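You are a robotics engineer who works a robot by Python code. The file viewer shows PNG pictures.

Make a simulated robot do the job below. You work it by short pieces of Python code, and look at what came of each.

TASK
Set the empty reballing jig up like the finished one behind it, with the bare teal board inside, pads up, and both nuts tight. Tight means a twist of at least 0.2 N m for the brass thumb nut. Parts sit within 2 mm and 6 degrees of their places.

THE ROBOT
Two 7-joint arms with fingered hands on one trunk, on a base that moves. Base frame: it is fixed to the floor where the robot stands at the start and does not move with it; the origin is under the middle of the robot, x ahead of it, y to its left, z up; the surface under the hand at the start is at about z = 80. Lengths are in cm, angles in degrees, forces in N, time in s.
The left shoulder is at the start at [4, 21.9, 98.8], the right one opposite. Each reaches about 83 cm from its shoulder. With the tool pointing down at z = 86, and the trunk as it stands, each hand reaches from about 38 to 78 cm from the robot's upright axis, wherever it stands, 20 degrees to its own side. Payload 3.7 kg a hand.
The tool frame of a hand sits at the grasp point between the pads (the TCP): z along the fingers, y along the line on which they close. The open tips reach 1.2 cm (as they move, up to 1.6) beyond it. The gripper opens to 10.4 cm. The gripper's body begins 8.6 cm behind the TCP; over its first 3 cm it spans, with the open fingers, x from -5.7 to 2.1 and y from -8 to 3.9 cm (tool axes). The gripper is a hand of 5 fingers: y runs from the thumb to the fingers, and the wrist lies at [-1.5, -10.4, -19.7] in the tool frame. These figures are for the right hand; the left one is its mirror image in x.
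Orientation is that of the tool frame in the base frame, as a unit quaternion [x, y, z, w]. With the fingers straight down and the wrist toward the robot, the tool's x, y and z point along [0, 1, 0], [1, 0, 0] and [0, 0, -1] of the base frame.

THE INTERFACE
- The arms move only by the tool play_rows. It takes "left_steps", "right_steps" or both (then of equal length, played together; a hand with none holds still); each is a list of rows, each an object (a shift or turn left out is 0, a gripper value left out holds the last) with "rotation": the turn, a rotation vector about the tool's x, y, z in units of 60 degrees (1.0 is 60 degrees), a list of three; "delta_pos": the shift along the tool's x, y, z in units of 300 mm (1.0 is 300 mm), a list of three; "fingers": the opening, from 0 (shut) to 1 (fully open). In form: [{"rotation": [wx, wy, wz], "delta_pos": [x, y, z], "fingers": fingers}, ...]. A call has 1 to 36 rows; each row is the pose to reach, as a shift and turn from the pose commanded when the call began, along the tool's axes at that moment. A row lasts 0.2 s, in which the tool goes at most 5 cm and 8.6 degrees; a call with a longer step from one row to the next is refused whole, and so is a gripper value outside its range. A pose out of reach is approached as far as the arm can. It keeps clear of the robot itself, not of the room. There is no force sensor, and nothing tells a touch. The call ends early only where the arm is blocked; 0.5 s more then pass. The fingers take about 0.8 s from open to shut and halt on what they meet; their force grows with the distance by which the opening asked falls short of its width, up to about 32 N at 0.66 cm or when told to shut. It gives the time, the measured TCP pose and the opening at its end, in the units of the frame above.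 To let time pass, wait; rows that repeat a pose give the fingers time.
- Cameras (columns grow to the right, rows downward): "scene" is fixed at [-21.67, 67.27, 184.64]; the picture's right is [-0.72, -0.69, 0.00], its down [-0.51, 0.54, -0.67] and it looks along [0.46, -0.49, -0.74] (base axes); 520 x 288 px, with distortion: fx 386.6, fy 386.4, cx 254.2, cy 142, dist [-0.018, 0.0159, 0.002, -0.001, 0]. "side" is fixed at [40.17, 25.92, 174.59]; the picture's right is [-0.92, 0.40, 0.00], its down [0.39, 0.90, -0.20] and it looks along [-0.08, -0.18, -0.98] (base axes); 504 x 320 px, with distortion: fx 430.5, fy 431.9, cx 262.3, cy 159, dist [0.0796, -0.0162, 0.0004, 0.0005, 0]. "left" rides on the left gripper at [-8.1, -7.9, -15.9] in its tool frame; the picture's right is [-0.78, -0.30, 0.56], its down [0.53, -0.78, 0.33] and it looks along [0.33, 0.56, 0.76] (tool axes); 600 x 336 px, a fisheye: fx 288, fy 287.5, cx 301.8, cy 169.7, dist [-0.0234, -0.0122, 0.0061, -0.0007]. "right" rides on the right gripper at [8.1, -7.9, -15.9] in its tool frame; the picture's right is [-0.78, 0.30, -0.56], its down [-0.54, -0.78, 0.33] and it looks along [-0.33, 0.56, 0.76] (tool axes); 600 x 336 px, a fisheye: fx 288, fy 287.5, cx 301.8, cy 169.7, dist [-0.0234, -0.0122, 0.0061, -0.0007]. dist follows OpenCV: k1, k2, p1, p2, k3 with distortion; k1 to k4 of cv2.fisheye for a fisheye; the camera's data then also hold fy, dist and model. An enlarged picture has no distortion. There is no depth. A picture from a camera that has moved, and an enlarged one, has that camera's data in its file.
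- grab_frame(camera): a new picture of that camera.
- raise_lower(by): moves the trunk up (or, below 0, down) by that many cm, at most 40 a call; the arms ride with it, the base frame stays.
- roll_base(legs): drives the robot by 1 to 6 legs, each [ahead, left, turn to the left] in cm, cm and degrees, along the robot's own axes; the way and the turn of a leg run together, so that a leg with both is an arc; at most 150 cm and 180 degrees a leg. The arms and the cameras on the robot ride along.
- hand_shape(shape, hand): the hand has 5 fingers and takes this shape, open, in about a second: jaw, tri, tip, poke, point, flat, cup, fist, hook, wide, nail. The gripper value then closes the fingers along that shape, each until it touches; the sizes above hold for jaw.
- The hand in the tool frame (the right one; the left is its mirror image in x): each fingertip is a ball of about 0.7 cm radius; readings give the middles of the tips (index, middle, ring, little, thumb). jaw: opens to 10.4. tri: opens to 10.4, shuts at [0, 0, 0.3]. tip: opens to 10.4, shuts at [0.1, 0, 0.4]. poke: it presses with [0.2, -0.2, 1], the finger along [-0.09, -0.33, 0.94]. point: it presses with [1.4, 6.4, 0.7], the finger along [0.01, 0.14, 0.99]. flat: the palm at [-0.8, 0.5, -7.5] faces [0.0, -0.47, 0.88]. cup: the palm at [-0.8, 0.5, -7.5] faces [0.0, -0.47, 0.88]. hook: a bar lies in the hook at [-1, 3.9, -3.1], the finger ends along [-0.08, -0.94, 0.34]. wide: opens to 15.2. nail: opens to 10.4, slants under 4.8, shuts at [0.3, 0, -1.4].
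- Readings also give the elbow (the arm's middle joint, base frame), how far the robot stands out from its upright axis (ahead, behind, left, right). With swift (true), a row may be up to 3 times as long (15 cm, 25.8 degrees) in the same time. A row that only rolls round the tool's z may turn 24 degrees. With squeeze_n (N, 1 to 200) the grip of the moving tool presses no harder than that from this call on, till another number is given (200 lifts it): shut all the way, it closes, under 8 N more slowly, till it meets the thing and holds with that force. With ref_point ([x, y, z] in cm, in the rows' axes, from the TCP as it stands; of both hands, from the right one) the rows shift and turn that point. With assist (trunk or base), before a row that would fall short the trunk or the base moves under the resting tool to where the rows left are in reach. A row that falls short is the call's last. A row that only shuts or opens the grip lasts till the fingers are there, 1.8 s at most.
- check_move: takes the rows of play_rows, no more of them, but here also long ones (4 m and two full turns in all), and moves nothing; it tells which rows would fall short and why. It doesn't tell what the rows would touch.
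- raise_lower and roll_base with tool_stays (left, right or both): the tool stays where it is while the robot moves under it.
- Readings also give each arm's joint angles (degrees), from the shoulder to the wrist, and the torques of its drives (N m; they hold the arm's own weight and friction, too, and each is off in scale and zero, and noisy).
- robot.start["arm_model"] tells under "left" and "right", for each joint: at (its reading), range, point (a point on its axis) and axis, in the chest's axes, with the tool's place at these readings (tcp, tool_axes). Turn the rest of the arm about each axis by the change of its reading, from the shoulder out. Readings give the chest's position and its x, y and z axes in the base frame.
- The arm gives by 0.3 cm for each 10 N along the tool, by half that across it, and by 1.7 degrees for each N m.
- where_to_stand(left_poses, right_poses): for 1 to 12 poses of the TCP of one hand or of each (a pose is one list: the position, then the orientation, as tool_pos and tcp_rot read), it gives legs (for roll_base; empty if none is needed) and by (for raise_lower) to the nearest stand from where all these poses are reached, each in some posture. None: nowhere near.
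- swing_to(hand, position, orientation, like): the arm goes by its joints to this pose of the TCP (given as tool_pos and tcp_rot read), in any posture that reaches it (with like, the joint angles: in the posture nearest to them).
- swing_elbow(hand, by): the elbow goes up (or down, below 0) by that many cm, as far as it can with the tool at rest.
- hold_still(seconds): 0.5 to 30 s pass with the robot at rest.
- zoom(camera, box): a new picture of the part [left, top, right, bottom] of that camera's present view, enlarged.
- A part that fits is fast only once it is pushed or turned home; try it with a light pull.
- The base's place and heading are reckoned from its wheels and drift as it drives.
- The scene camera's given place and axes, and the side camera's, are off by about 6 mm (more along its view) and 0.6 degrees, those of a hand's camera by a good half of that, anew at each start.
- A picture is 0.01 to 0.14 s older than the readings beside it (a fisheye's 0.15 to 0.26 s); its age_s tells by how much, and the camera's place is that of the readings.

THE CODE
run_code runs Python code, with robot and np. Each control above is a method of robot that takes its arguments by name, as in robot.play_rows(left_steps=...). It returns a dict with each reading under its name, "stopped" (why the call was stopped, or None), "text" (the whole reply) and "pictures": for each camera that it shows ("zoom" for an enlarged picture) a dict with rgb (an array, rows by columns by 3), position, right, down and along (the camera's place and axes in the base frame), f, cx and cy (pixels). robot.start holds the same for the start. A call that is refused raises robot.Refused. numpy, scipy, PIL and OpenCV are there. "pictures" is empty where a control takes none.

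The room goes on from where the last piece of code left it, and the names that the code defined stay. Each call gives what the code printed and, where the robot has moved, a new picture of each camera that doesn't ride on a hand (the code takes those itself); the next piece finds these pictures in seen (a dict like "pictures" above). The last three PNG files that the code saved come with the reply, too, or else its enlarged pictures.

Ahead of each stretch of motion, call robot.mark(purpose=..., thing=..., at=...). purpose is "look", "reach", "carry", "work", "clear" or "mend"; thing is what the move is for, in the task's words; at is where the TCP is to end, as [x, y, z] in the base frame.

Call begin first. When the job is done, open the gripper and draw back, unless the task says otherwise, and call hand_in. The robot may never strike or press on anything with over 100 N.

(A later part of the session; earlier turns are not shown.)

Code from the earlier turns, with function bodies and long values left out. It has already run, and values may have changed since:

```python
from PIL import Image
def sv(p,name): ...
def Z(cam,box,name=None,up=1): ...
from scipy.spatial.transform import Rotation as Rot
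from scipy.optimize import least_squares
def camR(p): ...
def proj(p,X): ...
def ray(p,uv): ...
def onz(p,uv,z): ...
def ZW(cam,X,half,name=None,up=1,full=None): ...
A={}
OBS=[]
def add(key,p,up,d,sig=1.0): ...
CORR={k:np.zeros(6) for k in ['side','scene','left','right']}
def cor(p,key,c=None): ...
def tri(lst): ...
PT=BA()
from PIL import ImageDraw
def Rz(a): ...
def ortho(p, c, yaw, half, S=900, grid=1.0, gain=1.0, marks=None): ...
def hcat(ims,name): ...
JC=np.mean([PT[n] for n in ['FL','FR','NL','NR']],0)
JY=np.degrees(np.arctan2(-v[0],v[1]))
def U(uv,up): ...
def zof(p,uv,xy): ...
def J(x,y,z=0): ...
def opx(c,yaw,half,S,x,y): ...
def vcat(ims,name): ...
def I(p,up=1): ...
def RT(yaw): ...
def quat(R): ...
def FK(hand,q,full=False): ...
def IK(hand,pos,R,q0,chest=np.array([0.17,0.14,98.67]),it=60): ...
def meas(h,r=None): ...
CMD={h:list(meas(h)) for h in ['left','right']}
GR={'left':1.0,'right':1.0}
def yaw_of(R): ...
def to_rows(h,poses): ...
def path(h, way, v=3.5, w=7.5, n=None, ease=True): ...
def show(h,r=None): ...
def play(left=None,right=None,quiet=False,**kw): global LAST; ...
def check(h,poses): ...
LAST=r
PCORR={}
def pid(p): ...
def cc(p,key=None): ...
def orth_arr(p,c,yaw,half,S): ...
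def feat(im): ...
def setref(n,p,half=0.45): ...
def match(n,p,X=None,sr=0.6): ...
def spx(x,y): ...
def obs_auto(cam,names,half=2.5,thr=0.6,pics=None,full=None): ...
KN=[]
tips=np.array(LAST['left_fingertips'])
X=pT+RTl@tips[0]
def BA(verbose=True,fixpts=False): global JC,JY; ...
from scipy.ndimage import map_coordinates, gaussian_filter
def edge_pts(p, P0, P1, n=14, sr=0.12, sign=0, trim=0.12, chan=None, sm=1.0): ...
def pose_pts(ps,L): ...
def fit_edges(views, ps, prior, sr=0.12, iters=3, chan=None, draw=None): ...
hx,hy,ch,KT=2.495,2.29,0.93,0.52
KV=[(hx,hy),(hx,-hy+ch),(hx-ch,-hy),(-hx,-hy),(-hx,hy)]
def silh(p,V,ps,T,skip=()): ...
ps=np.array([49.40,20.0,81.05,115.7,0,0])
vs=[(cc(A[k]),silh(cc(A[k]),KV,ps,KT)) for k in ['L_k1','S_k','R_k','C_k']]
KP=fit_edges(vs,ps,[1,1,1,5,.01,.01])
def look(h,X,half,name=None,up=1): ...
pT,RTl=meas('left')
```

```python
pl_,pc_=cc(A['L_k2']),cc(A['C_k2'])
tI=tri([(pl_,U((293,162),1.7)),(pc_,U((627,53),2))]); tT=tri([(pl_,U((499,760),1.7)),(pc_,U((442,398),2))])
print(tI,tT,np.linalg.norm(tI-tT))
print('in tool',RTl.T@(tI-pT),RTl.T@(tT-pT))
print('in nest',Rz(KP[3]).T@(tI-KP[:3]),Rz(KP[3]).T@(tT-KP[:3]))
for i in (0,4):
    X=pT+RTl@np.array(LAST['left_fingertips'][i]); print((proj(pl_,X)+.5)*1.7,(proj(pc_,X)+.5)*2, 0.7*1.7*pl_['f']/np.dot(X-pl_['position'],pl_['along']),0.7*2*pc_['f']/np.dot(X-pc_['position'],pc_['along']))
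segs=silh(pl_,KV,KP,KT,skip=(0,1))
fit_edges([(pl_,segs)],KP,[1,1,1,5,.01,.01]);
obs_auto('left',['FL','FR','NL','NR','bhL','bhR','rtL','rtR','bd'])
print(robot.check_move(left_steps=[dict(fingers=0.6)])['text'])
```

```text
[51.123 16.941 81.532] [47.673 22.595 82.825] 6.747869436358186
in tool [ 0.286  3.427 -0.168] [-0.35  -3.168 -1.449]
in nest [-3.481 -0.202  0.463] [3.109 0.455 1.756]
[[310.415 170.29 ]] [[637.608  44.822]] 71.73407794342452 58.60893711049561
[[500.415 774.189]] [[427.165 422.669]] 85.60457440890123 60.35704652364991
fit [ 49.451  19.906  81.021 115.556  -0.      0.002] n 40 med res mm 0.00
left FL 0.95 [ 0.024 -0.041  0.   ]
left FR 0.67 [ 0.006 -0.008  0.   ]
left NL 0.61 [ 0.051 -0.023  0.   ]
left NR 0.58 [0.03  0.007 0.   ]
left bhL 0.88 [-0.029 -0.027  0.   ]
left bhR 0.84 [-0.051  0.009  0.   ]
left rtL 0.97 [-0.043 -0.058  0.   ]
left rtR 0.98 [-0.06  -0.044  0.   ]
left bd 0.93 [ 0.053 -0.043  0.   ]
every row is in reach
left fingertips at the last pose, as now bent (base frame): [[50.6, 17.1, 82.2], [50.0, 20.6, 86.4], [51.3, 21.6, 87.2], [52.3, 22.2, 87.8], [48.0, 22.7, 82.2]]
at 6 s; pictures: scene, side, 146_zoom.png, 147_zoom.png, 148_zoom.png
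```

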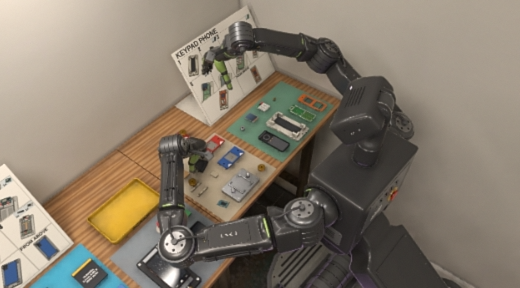

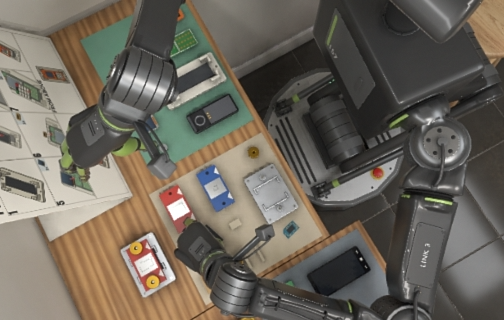

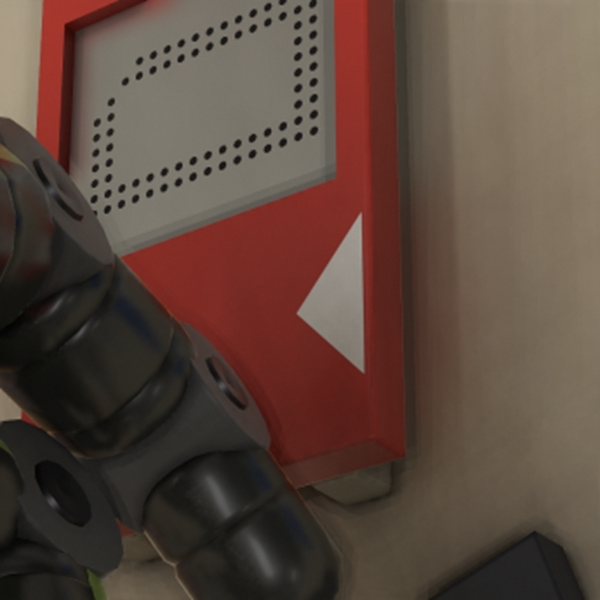

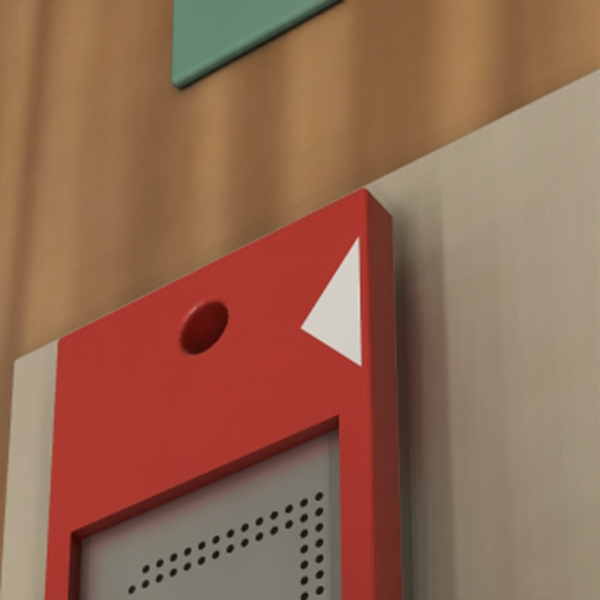

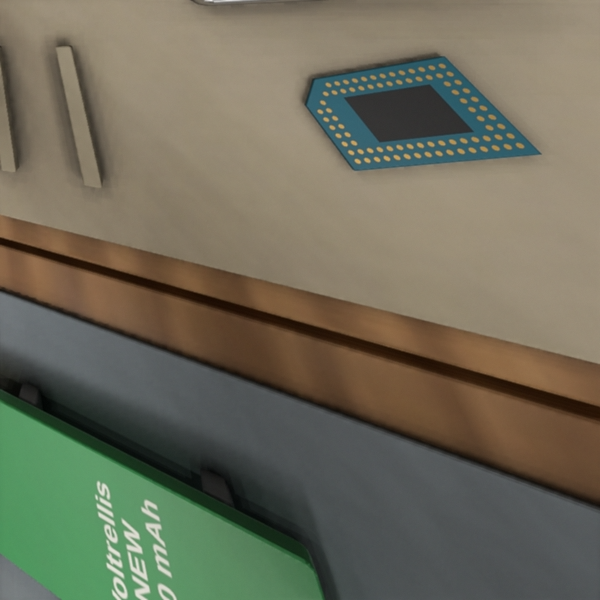

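```python
import io,contextlib
BA(verbose=False); print(CORR)
vs=[(cc(A[k]),silh(cc(A[k]),KV,KP,KT)) for k in ['L_k1','S_k','R_k','C_k']]
KP=fit_edges(vs,KP,[1,1,1,5,.01,.01])
k2=fit_edges([(cc(A['L_k2']),silh(pl_,KV,KP,KT,skip=(0,1)))],KP,[1,1,.03,5,.01,.01])
def tipmid(h,r=None):
    r=r or LAST; t=np.array(r[h+'_fingertips']); return (t[0]+t[4])/2
def tipsw(h):
    p,R=meas(h); t=np.array(LAST[h+'_fingertips']); return p+R@t[0],p+R@t[4]
def errp(h): return meas(h)[0]-CMD[h][0]
tgt=KP[:3]+Rz(KP[3])@np.array([0.13,-0.2,0])
R=RT(KP[3]-180-0.33)
pos=tgt-R@np.array([-0.03,-0.05,0])-errp('left'); pos[2]=KP[2]-KT+0.7-0.56-0.02
print(pos)
robot.mark(purpose='reach',thing='black carrier (nest) of the jig',at=pos.tolist())
p0=CMD['left'][0]
play(left=[(np.r_[pos[:2],p0[2]],R,0.575),(np.r_[pos[:2],p0[2]-0.25],R,0.575),(pos+[0,0,0.15],R,0.575),(pos,R,0.575)])
print(tipsw('left'))
A['L_k3']=look('left',KP[:3],4.5,'a.png',1.7)
A['C_k3']=look('scene',KP[:3],4.5,'b.png',2)
```

```text
rms 0.3377346872038424
JC [33.188 16.265 81.815] 6.433099147416383 9.601690967837639 5.973567586328952
{'side': array([ 0.249, -0.037,  0.331, -0.024, -0.241,  0.219]), 'scene': array([ 0.127, -0.046,  0.23 ,  0.009,  0.042, -0.247]), 'left': array([ 0.02 , -0.181, -0.522, -0.179,  0.088,  0.158]), 'right': array([ 0.06 , -0.002,  0.368, -0.003, -0.19 , -0.015])}
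fit [ 49.479  19.941  80.967 115.669  -0.001   0.005] n 280 med res mm 0.08
fit [ 49.476  19.937  80.986 115.713  -0.001   0.005] n 39 med res mm 0.01
[49.627 20.133 80.567]
left t 7.1 pos [49.69 20.13 80.83] yaw -64.46 err [ 0.063 -0.003  0.263] rot err [-0.22 -0.05  0.2 ] w 5.98 stopped None
   q [77.9, 56.0, -70.2, 97.8, 100.2, -66.7, -26.4] tau [11.21, 1.48, 6.64, 1.62, 0.48, 0.65, -0.02] chest [0.15, 0.18, 99.06]
   tips [-0.05, 3.55, -0.56] [0.94, -0.44, -4.6] [0.06, -3.84, -0.64]
(array([51.175, 16.908, 81.404]), array([48.088, 23.623, 81.455]))
at 7 s; pictures: scene, side, a.png, b.png
```

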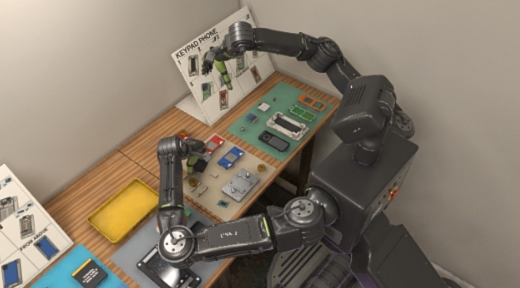

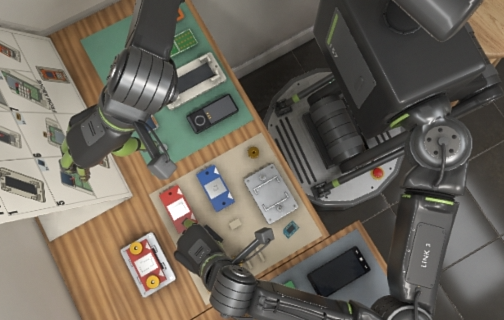

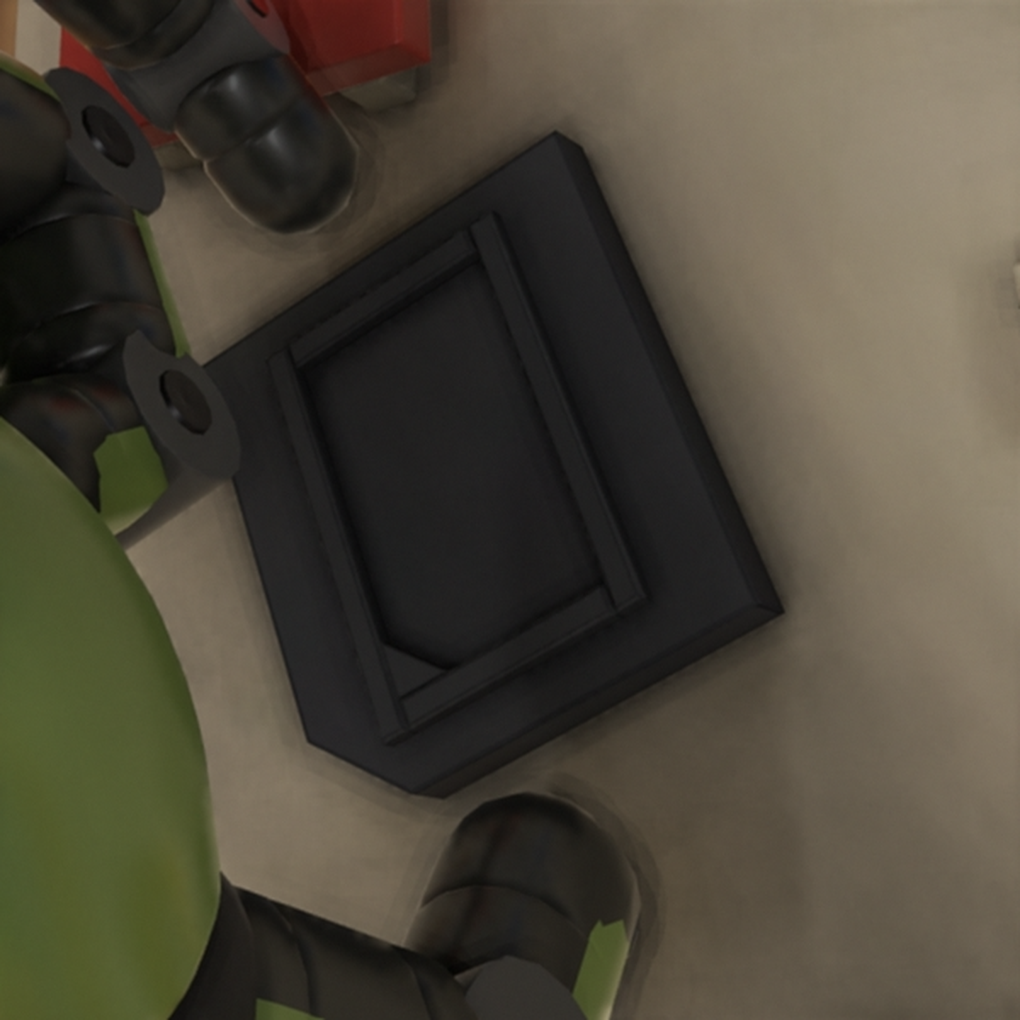

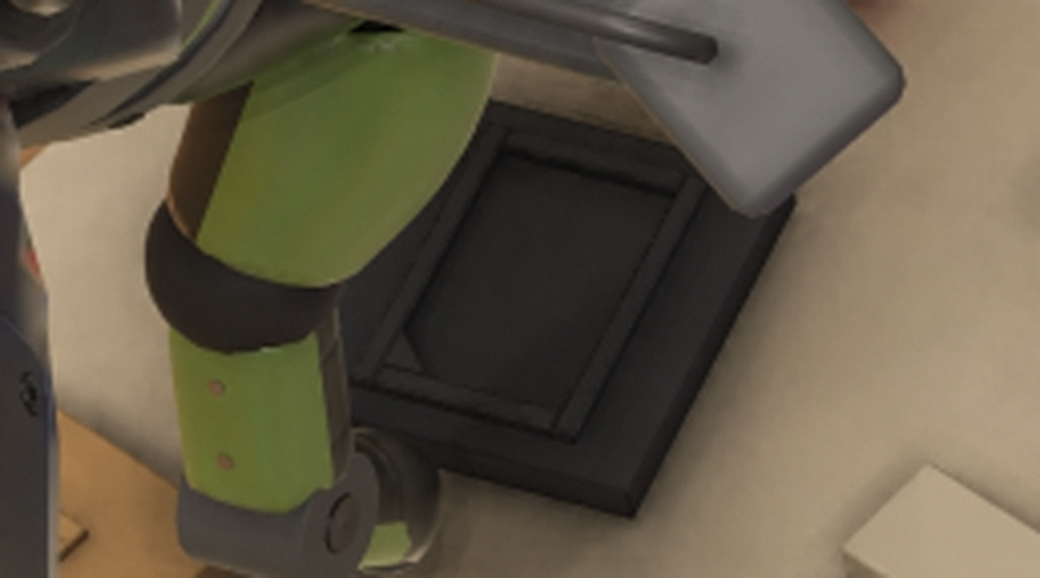

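```python
def probe(cam,names,half=2.5):
    full=robot.grab_frame(camera=cam)['pictures'][cam]
    for n in names:
        p=ZW(cam,PT[n],half,full=full); uv,s,d=match(n,p); print(cam,n,'%.2f'%s,d)
probe('side',['rhR','rtR'])
robot.mark(purpose='reach',thing='black carrier (nest) of the jig',at=CMD['left'][0].tolist())
play(left=[(CMD['left'][0],CMD['left'][1],0.0)],squeeze_n=8)
print(tipsw('left'))
A['L_k4']=look('left',KP[:3],4.5,'a.png',1.7)
A['C_k4']=look('scene',KP[:3],4.5,'b.png',2)
k4=fit_edges([(cc(A['L_k4']),silh(cc(A['L_k4']),KV,KP,KT,skip=(1,)))],KP,[1,1,.3,5,2,2],sr=0.3,draw='c.png')
```

```text
side rhR 0.94 [0.005 0.009 0.   ]
side rtR 0.98 [-0.001  0.015  0.   ]
left t 10.2 pos [49.72 20.24 80.88] yaw -64.71 err [0.093 0.107 0.313] rot err [ 0.    0.   -0.05] w 0.0 stopped None
   q [77.8, 55.9, -70.3, 97.7, 100.2, -66.8, -26.5] tau [12.8, 1.57, 7.56, 0.71, 0.33, 0.74, 0.0] chest [0.17, 0.16, 99.06]
   tips [-0.42, 0.41, -1.3] [0.94, -0.44, -4.6] [-0.23, -0.86, -1.6]
(array([49.515, 19.69 , 82.18 ]), array([49.145, 20.919, 82.48 ]))
fit [ 49.391  19.938  80.973 115.575  -0.365   0.429] n 48 med res mm 0.01
at 10 s; pictures: scene, side, a.png, b.png, c.png
```

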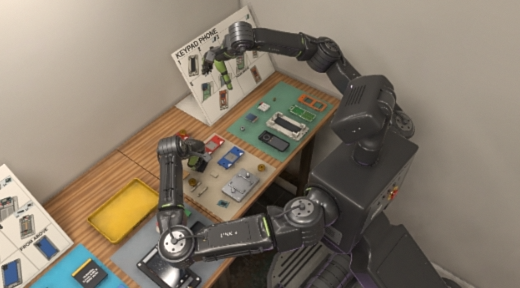

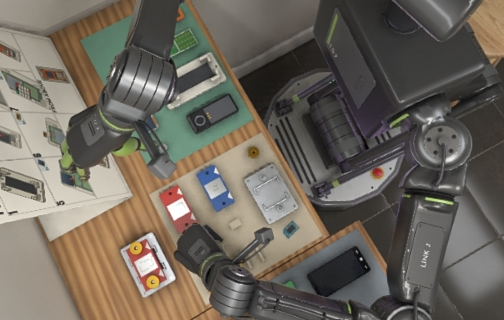

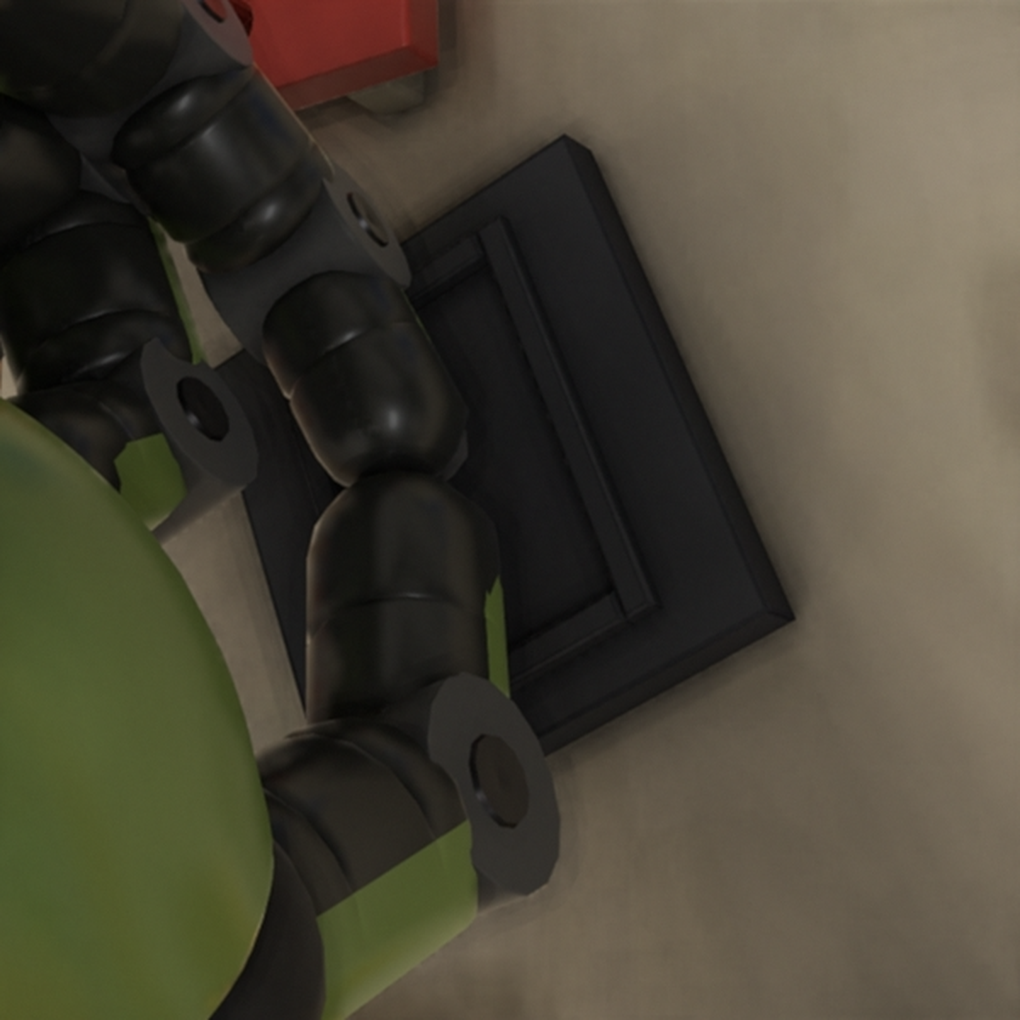

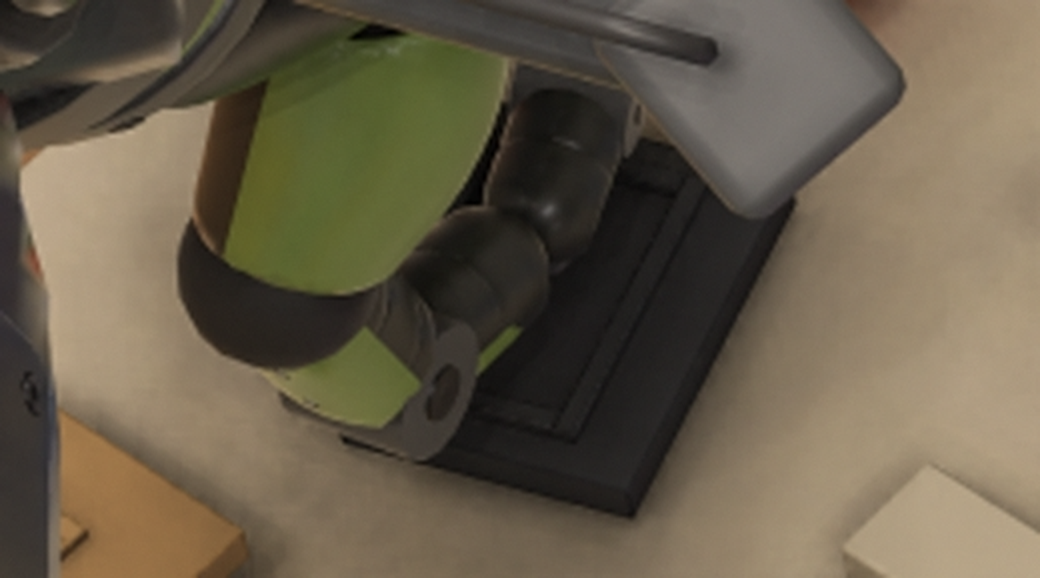

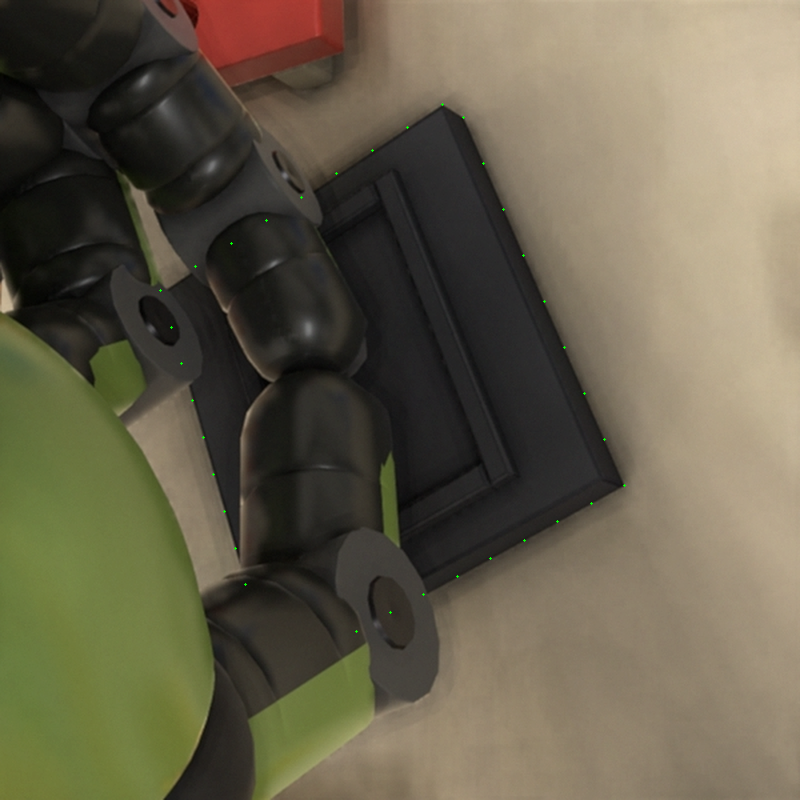

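```python
print(LAST['text'])
print(CMD)
print(FK('left',LAST['left_joint angles'])[0]+LAST['chest position'])
probe('right',['rhR','rtR','bhL','bhR'])
probe('left',['FL','FR','bhL','rtL','rtR','bd'])
A['C_k4'];
Z('scene',[150,100,290,220],'a.png',2)
```

```text
time: 10.2
left_tool_pos: [49.72, 20.24, 80.88]
left_tcp_rot: [0.976, 0.219, 0.0, 0.0]
left_width: 0.0
left_shape: nail
left_fingertips: [[-0.42, 0.41, -1.3], [0.94, -0.44, -4.6], [2.54, -0.72, -5.54], [3.59, -0.78, -6.19], [-0.23, -0.86, -1.6]]
left_joint angles: [77.8, 55.9, -70.3, 97.7, 100.2, -66.8, -26.5]
left_joint torques: [12.8, 1.57, 7.56, 0.71, 0.33, 0.74, 0.0]
left_elbow: [23.1, 47.33, 95.59]
right_tool_pos: [55.39, 3.79, 105.57]
right_tcp_rot: [0.707, 0.707, -0.001, 0.0]
right_width: 10.35
right_shape: jaw
right_fingertips: [[0.63, 5.84, 0.36], [-1.16, 5.9, 0.39], [-2.8, 5.88, 0.0], [-4.3, 5.71, -1.89], [0.02, -5.8, 0.21]]
right_joint angles: [115.0, 2.8, -75.9, 63.1, -106.9, 96.3, -122.2]
right_joint torques: [14.5, 2.09, 5.7, -2.26, -0.84, -0.62, -0.11]
right_elbow: [32.41, -21.54, 113.06]
left joints allow a turn about the tool's z of: [140.0, -190.0]
trunk travel left (down, up): [-22.5, 24.6]
robot x, y, heading: [0.05, -0.07, 0.0]
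stands out: [63.0, 42.7, 54.6, 28.7]
chest position: [0.17, 0.16, 99.06]
chest axes: [[1.0, 0.0, -0.0019], [0.0, 1.0, -0.0016], [0.0019, 0.0016, 1.0]]
{'left': [array([49.627, 20.133, 80.567]), array([[ 0.904,  0.428,  0.   ],
       [ 0.428, -0.904,  0.   ],
       [ 0.   ,  0.   , -1.   ]])], 'right': [array([ 55.38 ,   3.785, 105.545]), array([[-0.   ,  1.   , -0.002],
       [ 1.   , -0.   , -0.001],
       [-0.001, -0.002, -1.   ]])]}
[49.535 20.004 81.111]
right rhR 0.90 [-0.01  -0.007  0.   ]
right rtR 0.98 [-0.021  0.     0.   ]
right bhL 0.80 [-0.027 -0.022  0.   ]
right bhR 0.87 [-0.008 -0.028  0.   ]
left FL 0.94 [-0.118 -0.002  0.   ]
left FR 0.61 [-0.106 -0.05   0.   ]
left bhL 0.89 [-0.092 -0.012  0.   ]
left rtL 0.98 [-0.071 -0.012  0.   ]
left rtR 0.98 [-0.055 -0.04   0.   ]
left bd 0.85 [-0.123  0.011  0.   ]
at 10 s; pictures: a.png
```

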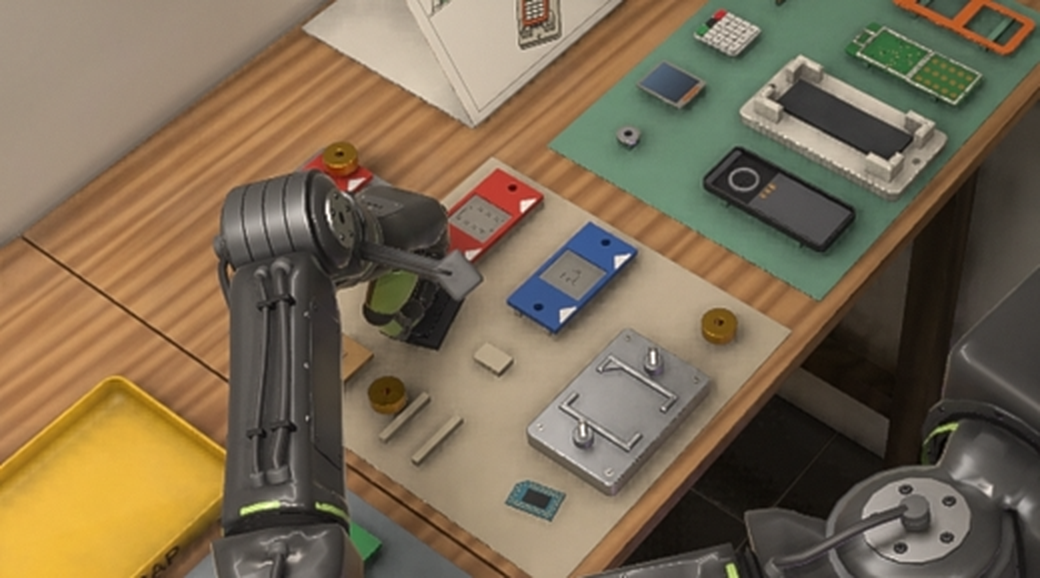

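```python
robot.mark(purpose='mend',thing='black carrier (nest) of the jig',at=[49.6,20.1,81.2])
p0,R=CMD['left']
p1=p0+[-0.05,-0.08,0.35]
play(left=[(p1,R,0.2),(p1,R,0.4),(p1,R,0.565),(p1,R,0.565)])
print(tipsw('left'))
A['L_k5']=look('left',KP[:3],4.5,'a.png',1.7)
probe('left',['FL','bhL','rtL','rtR','bd'])
```

```text
left t 11.9 pos [49.55 20.08 81.01] yaw -64.71 err [-0.027  0.027  0.093] rot err [ 0.    0.   -0.05] w 5.87 stopped None
   q [78.1, 55.9, -70.1, 97.9, 100.2, -67.1, -26.1] tau [12.74, 1.45, 7.52, 0.73, 0.32, 0.75, -0.05] chest [0.17, 0.16, 99.06]
   tips [0.0, 3.7, -0.58] [0.94, -0.44, -4.6] [-0.02, -3.87, -0.73]
(array([51.131, 16.735, 81.59 ]), array([47.878, 23.57 , 81.74 ]))
left FL 0.95 [-0.018  0.155  0.   ]
left bhL 0.88 [-0.029  0.166  0.   ]
left rtL 0.98 [-0.032  0.151  0.   ]
left rtR 0.97 [-0.046  0.165  0.   ]
left bd 0.91 [-0.011  0.167  0.   ]
at 12 s; pictures: scene, side, a.png
```

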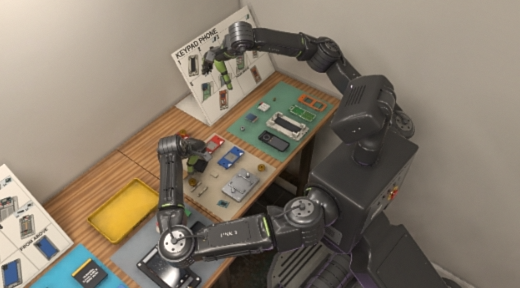

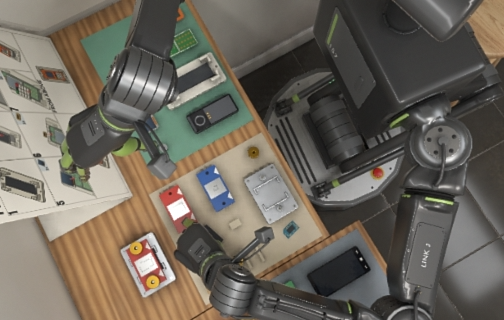

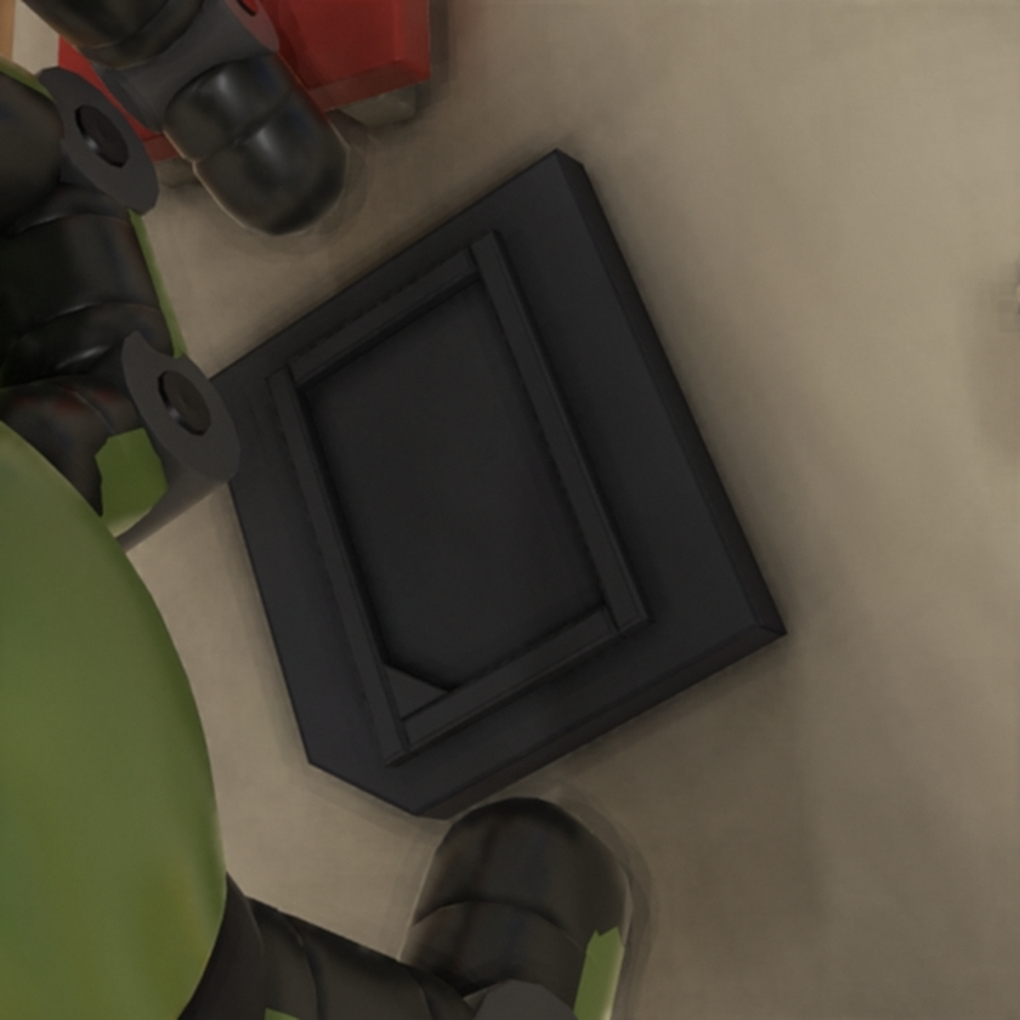

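```python
CAMT={}
def cam_in_tool(h):
    # nominal mount from one reading
    f=robot.grab_frame(camera=h); p=f['pictures'][h]; pT,R=meas(h)
    return R.T@(p['position']-pT), camR(p)@R
for h in ['left','right']: CAMT[h]=cam_in_tool(h); print(CAMT[h])
def tool_from_cam(h,q):
    t,Rc=CAMT[h]; R=camR(q).T@Rc
    R=Rot.from_matrix(R).as_matrix()
    return q['position']-R@t,R
def localize(h,names,half=2.5,thr=0.7,keep=True,verbose=True):
    full=robot.grab_frame(camera=h)['pictures'][h]; ob=[]
    for n in names:
        try:
            uvf=proj(full,PT[n])[0]
            if not(8<uvf[0]<592 and 6<uvf[1]<330): continue
            p=ZW(h,PT[n],half,full=full)
        except Exception as e: continue
        uv,s,d=match(n,p)
        if s>thr: ob.append((h,p,n,uv,max(0.7,p['f']/2000)))
    def res(c): return np.r_[np.concatenate([(proj(cor(p,h,CORR[h]+c),PT[n])[0]-uv)/s for _,p,n,uv,s in ob]),c/np.array([.12,.12,.12,.1,.1,.1])]
    s=least_squares(res,np.zeros(6),loss='soft_l1'); PCORR[pid(full)]=s.x
    if keep: OBS.extend(ob)
    pT,R=tool_from_cam(h,cor(full,h,s.x))
    if verbose: print(h,'seen',[o[2] for o in ob],'res %.2f'%np.sqrt(np.mean(s.fun[:-6]**2)),'c',s.x,'\n   TCP',pT,'yaw %.2f'%yaw_of(R),'vs cmd',pT-CMD[h][0],np.degrees(Rot.from_matrix(R@CMD[h][1].T).as_rotvec()))
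    return pT,R
ALLF=['FL','FR','NL','NR','bhL','bhR','rhL','rhR','rtL','rtR','bd']
pT,RTl=localize('left',ALLF)
for k in ['L_k2','L_k3','L_k4','L_k5']:
    q=cor(A[k],'left'); ps=fit_edges([(q,silh(q,KV,KP,KT,skip=(1,)))],KP,[1,1,1,5,.01,.01],sr=0.25)
    pp,RR=tool_from_cam('left',A[k]); print(k,'reading',pp,'by nest',pp-(ps[:3]-KP[:3]))
```

```text
(array([ -8.035,  -7.9  , -16.01 ]), array([[-0.776, -0.299,  0.556],
       [ 0.536, -0.777,  0.331],
       [ 0.333,  0.555,  0.762]]))
(array([  8.248,  -7.766, -15.579]), array([[-0.777,  0.296, -0.556],
       [-0.535, -0.775,  0.335],
       [-0.332,  0.558,  0.761]]))
left seen ['FL', 'bhL', 'bhR', 'rhR', 'rtL', 'rtR', 'bd'] res 0.31 c [-0.011 -0.123  0.053 -0.045  0.018  0.07 ] 
   TCP [49.57  19.932 81.021] yaw -64.67 vs cmd [-0.007 -0.121  0.104] [-0.078  0.005 -0.011]
fit [ 49.484  19.897  80.969 115.602  -0.001   0.005] n 53 med res mm 0.01
L_k2 reading [49.371 19.694 81.37 ] by nest [49.366 19.738 81.367]
fit [ 49.446  19.948  81.042 115.735  -0.001   0.005] n 55 med res mm 0.01
L_k3 reading [49.626 20.043 80.909] by nest [49.659 20.036 80.834]
fit [ 49.369  19.947  81.012 115.621  -0.001   0.005] n 51 med res mm 0.02
L_k4 reading [49.547 20.043 80.74 ] by nest [49.657 20.037 80.695]
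fit [ 49.457  20.088  80.977 115.629  -0.001   0.005] n 54 med res mm 0.02
L_k5 reading [49.55 20.08 81.01] by nest [49.572 19.933 80.999]
at 12 s; pictures: 199_zoom.png, 200_zoom.png, 201_zoom.png
```

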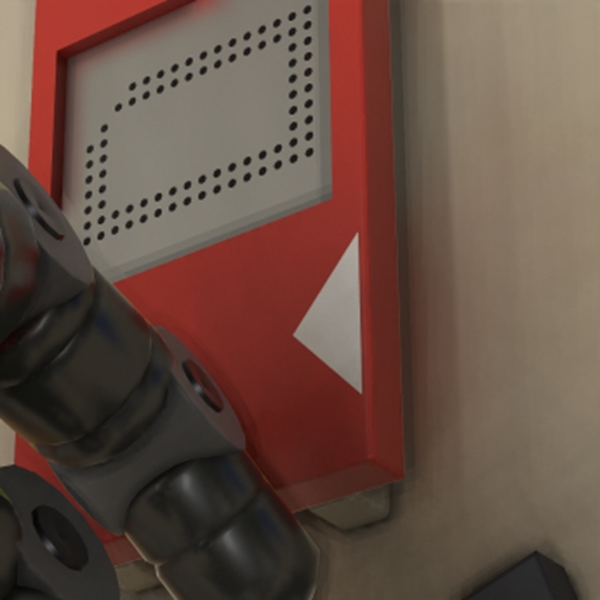

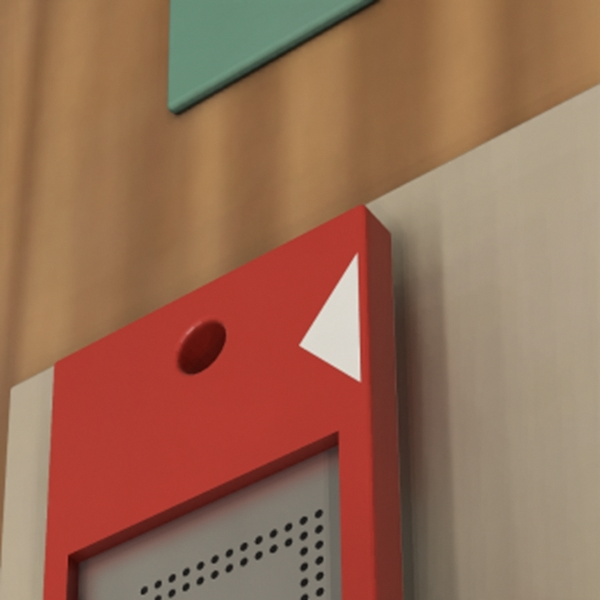

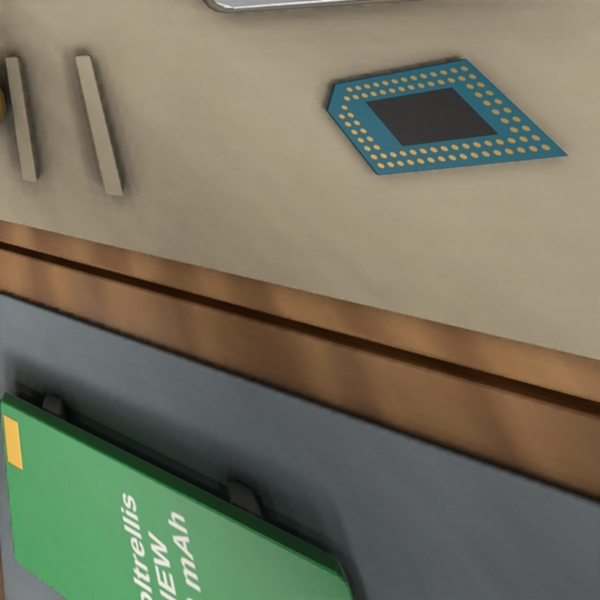

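```python
Rc_l=np.array([[-0.776,-0.299,0.556],[0.536,-0.777,0.331],[0.333,0.555,0.762]])
Rc_r=Rc_l*np.array([[1,-1,-1],[-1,1,1],[-1,1,1]])
CAMT['left']=(np.array([-8.1,-7.9,-15.9]),Rc_l); CAMT['right']=(np.array([8.1,-7.9,-15.9]),Rc_r)
robot.mark(purpose='mend',thing='black carrier (nest) of the jig',at=[49.6,20.2,83.6])
p0,R=CMD['left']
play(left=path('left',[(p0+[0.1,0.2,2.7],R,None)],v=1.5))
LAST=robot.hand_shape(shape='tip',hand='left'); GR['left']=1.0; show('left')
play(left=[(CMD['left'][0],R,0.7),(CMD['left'][0]-[0,0,0.6],R,0.53),(CMD['left'][0]-[0,0,1.2],R,0.53)])
pT,RTl=localize('left',ALLF)
A['L_k6']=look('left',KP[:3]+[0,0,1],5,'a.png',1.7)
A['C_k6']=look('scene',KP[:3]+[0,0,1],4.5,'b.png',2)
```

```text
left t 13.1 pos [49.73 20.22 83.95] yaw -64.71 err [ 0.053 -0.033  0.333] rot err [-0.14  0.09 -0.05] w 5.87 stopped None
   q [80.8, 55.3, -68.5, 97.0, 101.6, -70.6, -25.2] tau [13.22, 0.65, 7.47, 0.41, 0.28, 0.72, 0.03] chest [0.17, 0.16, 99.06]
   tips [0.0, 3.7, -0.58] [0.94, -0.44, -4.6] [-0.02, -3.87, -0.73]
left t 14.0 pos [49.73 20.22 83.94] yaw -64.71 err [ 0.053 -0.033  0.323] rot err [ 0.    0.   -0.05] w 9.8 stopped None
   q [80.8, 55.3, -68.6, 97.0, 101.6, -70.6, -25.2] tau [12.93, 1.61, 7.69, 0.58, 0.3, 0.77, 0.02] chest [0.17, 0.16, 99.06]
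   tips [0.01, 5.86, 0.26] [0.94, -0.44, -4.6] [-0.08, -5.81, 0.3]
left t 15.9 pos [49.67 20.33 82.63] yaw -64.71 err [-0.007  0.077  0.213] rot err [ 0.    0.   -0.05] w 5.62 stopped None
   q [79.3, 55.5, -68.9, 97.1, 100.9, -69.3, -25.9] tau [12.86, 1.96, 7.55, 0.88, 0.32, 0.71, 0.02] chest [0.17, 0.16, 99.06]
   tips [0.08, 3.45, 0.44] [0.84, -0.38, -4.8] [0.01, -3.56, 0.28]
left seen ['FL', 'bhL', 'bhR', 'rhR', 'rtL', 'rtR', 'bd'] res 0.32 c [-0.041 -0.093  0.092 -0.023 -0.031 -0.021] 
   TCP [49.818 20.167 82.649] yaw -64.66 vs cmd [ 0.141 -0.085  0.232] [-0.117  0.012  0.001]
at 16 s; pictures: scene, side, a.png, b.png
```

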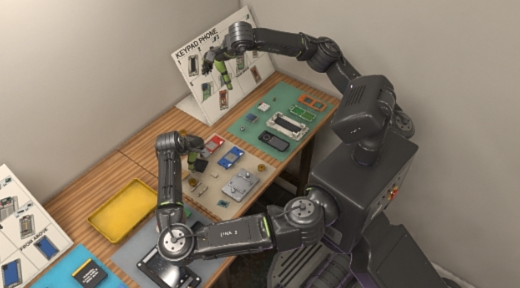

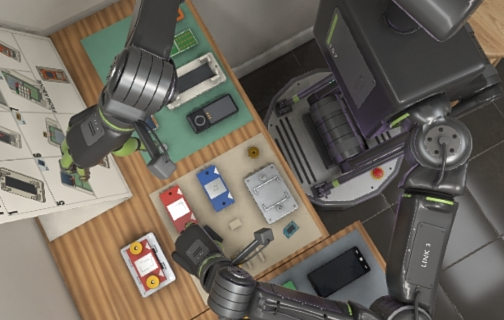

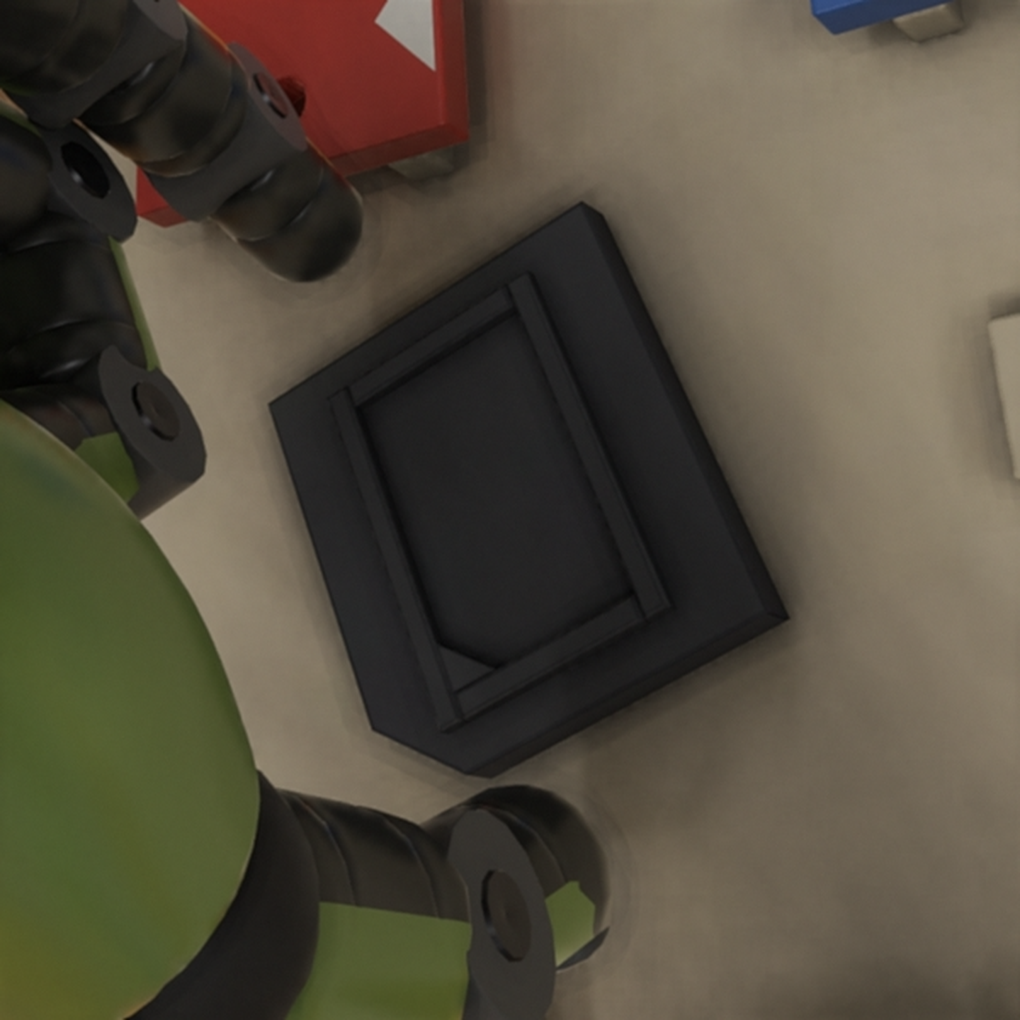

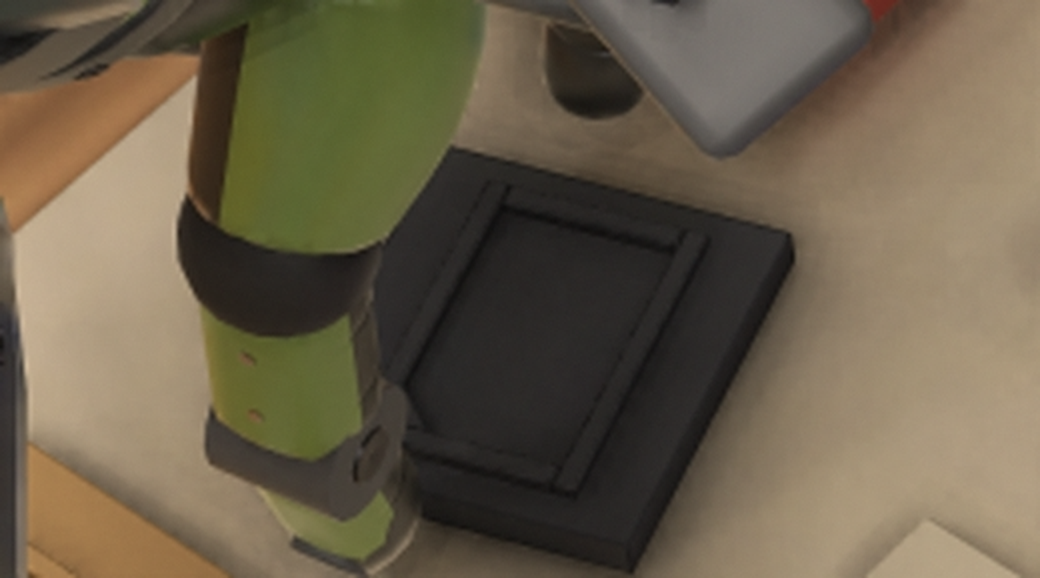

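```python
CMD['left'][0]=CMD['left'][0]+np.array([0.12,-0.08,0.23])
p0,R=CMD['left']
p1=p0+Rz(KP[3])@np.array([0,0.18,0]); p1[2]=81.52
robot.mark(purpose='reach',thing='black carrier (nest) of the jig',at=p1.tolist())
play(left=[(np.r_[p1[:2],82.1],R,0.53),(np.r_[p1[:2],81.75],R,0.53),(p1,R,0.53)])
pT,RTl=localize('left',ALLF)
A['L_k7']=look('left',KP[:3],4.5,'a.png',1.7)
A['C_k7']=look('scene',KP[:3],4.5,'b.png',2)
```

```text
left t 16.8 pos [49.6  20.23 81.51] yaw -64.71 err [-0.034  0.135 -0.01 ] rot err [-0.14  0.09 -0.05] w 5.49 stopped None
   q [78.0, 55.8, -69.1, 97.9, 100.2, -68.0, -25.9] tau [12.52, 1.38, 7.6, 0.95, 0.28, 0.8, -0.01] chest [0.17, 0.16, 99.06]
   tips [-0.01, 3.52, 0.42] [0.84, -0.38, -4.8] [-0.01, -3.51, 0.3]
left seen ['FL', 'bhL', 'bhR', 'rhR', 'rtL', 'rtR', 'bd'] res 0.27 c [-0.097 -0.081 -0.16  -0.007 -0.017 -0.027] 
   TCP [49.594 20.07  81.674] yaw -64.64 vs cmd [-0.041 -0.025  0.154] [-0.138  0.043  0.019]
at 17 s; pictures: scene, side, a.png, b.png
```

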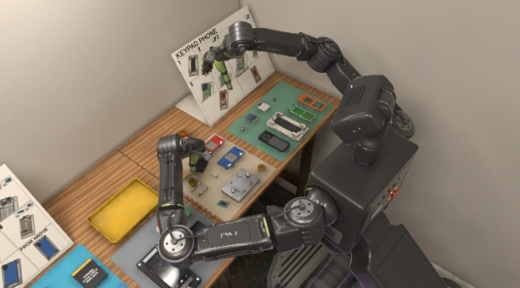

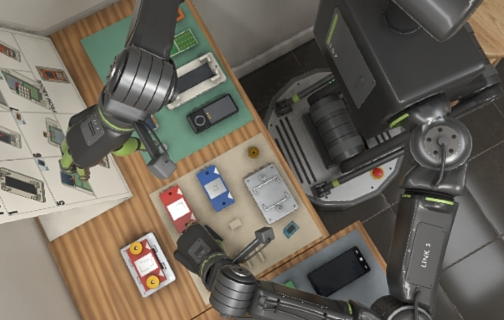

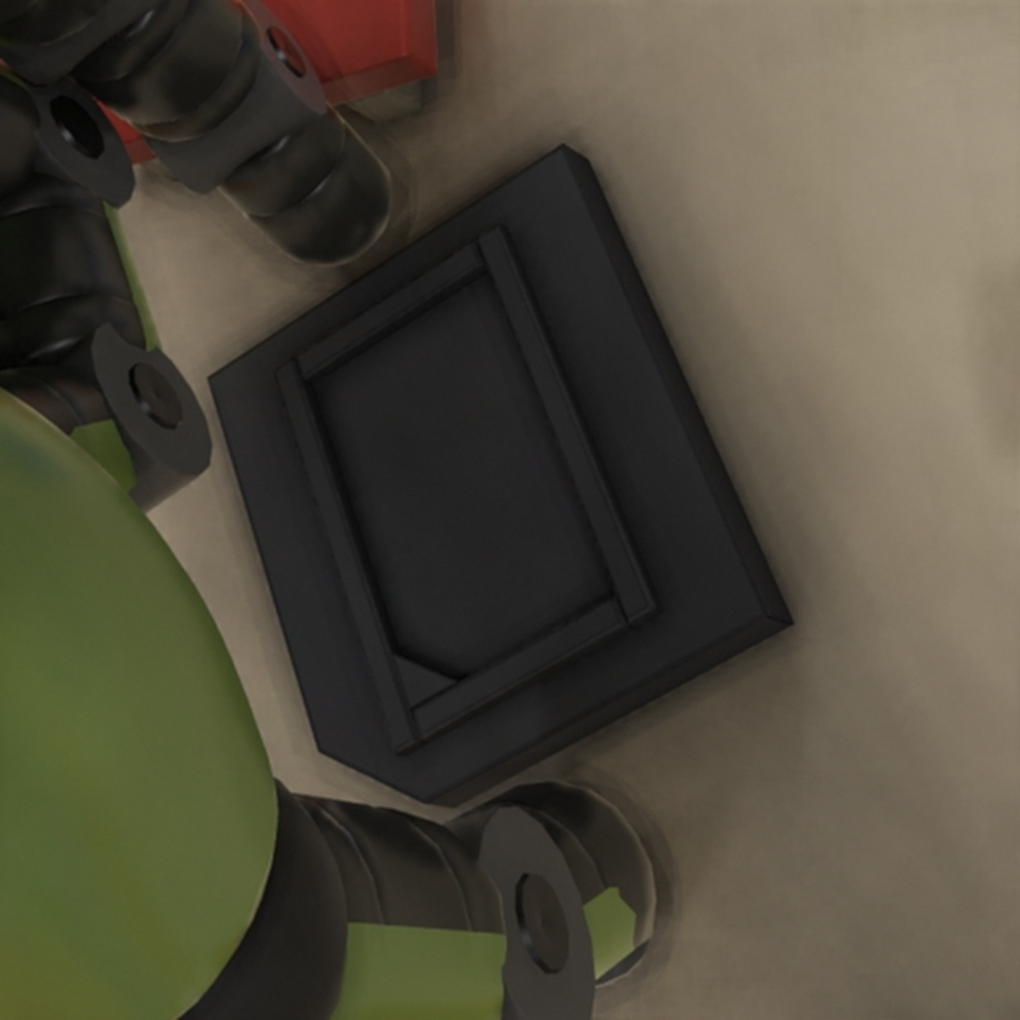

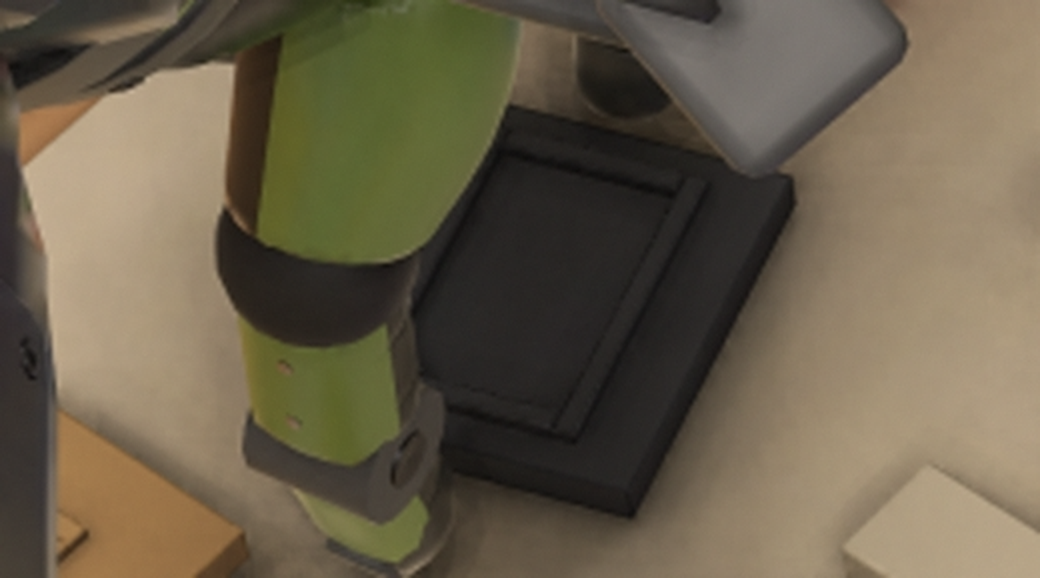

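```python
p0,R=CMD['left']
play(left=[(p0-[0,0,0.22],R,0.53)])
pT,RTl=localize('left',ALLF)
print([robot.grab_frame(camera='side').get('left_joint torques') for i in range(2)])
```

```text
left t 17.3 pos [49.51 20.16 81.49] yaw -64.71 err [-0.124  0.065  0.19 ] rot err [-0.11 -0.03 -0.05] w 5.56 stopped None
   q [77.7, 56.0, -69.1, 98.1, 100.1, -67.7, -26.0] tau [11.47, 2.23, 6.87, 0.56, 0.24, 0.39, -0.04] chest [0.15, 0.14, 99.06]
   tips [-0.01, 3.52, 0.42] [0.84, -0.38, -4.8] [-0.01, -3.51, 0.3]
left seen ['FL', 'bhL', 'bhR', 'rhR', 'rtL', 'rtR', 'bd'] res 0.31 c [-0.173  0.033  0.014  0.061 -0.043 -0.011] 
   TCP [49.598 20.037 81.426] yaw -64.67 vs cmd [-0.036 -0.058  0.126] [-0.162 -0.003 -0.007]
[None, None]
at 17 s; pictures: scene, side, 247_zoom.png, 248_zoom.png, 249_zoom.png
```

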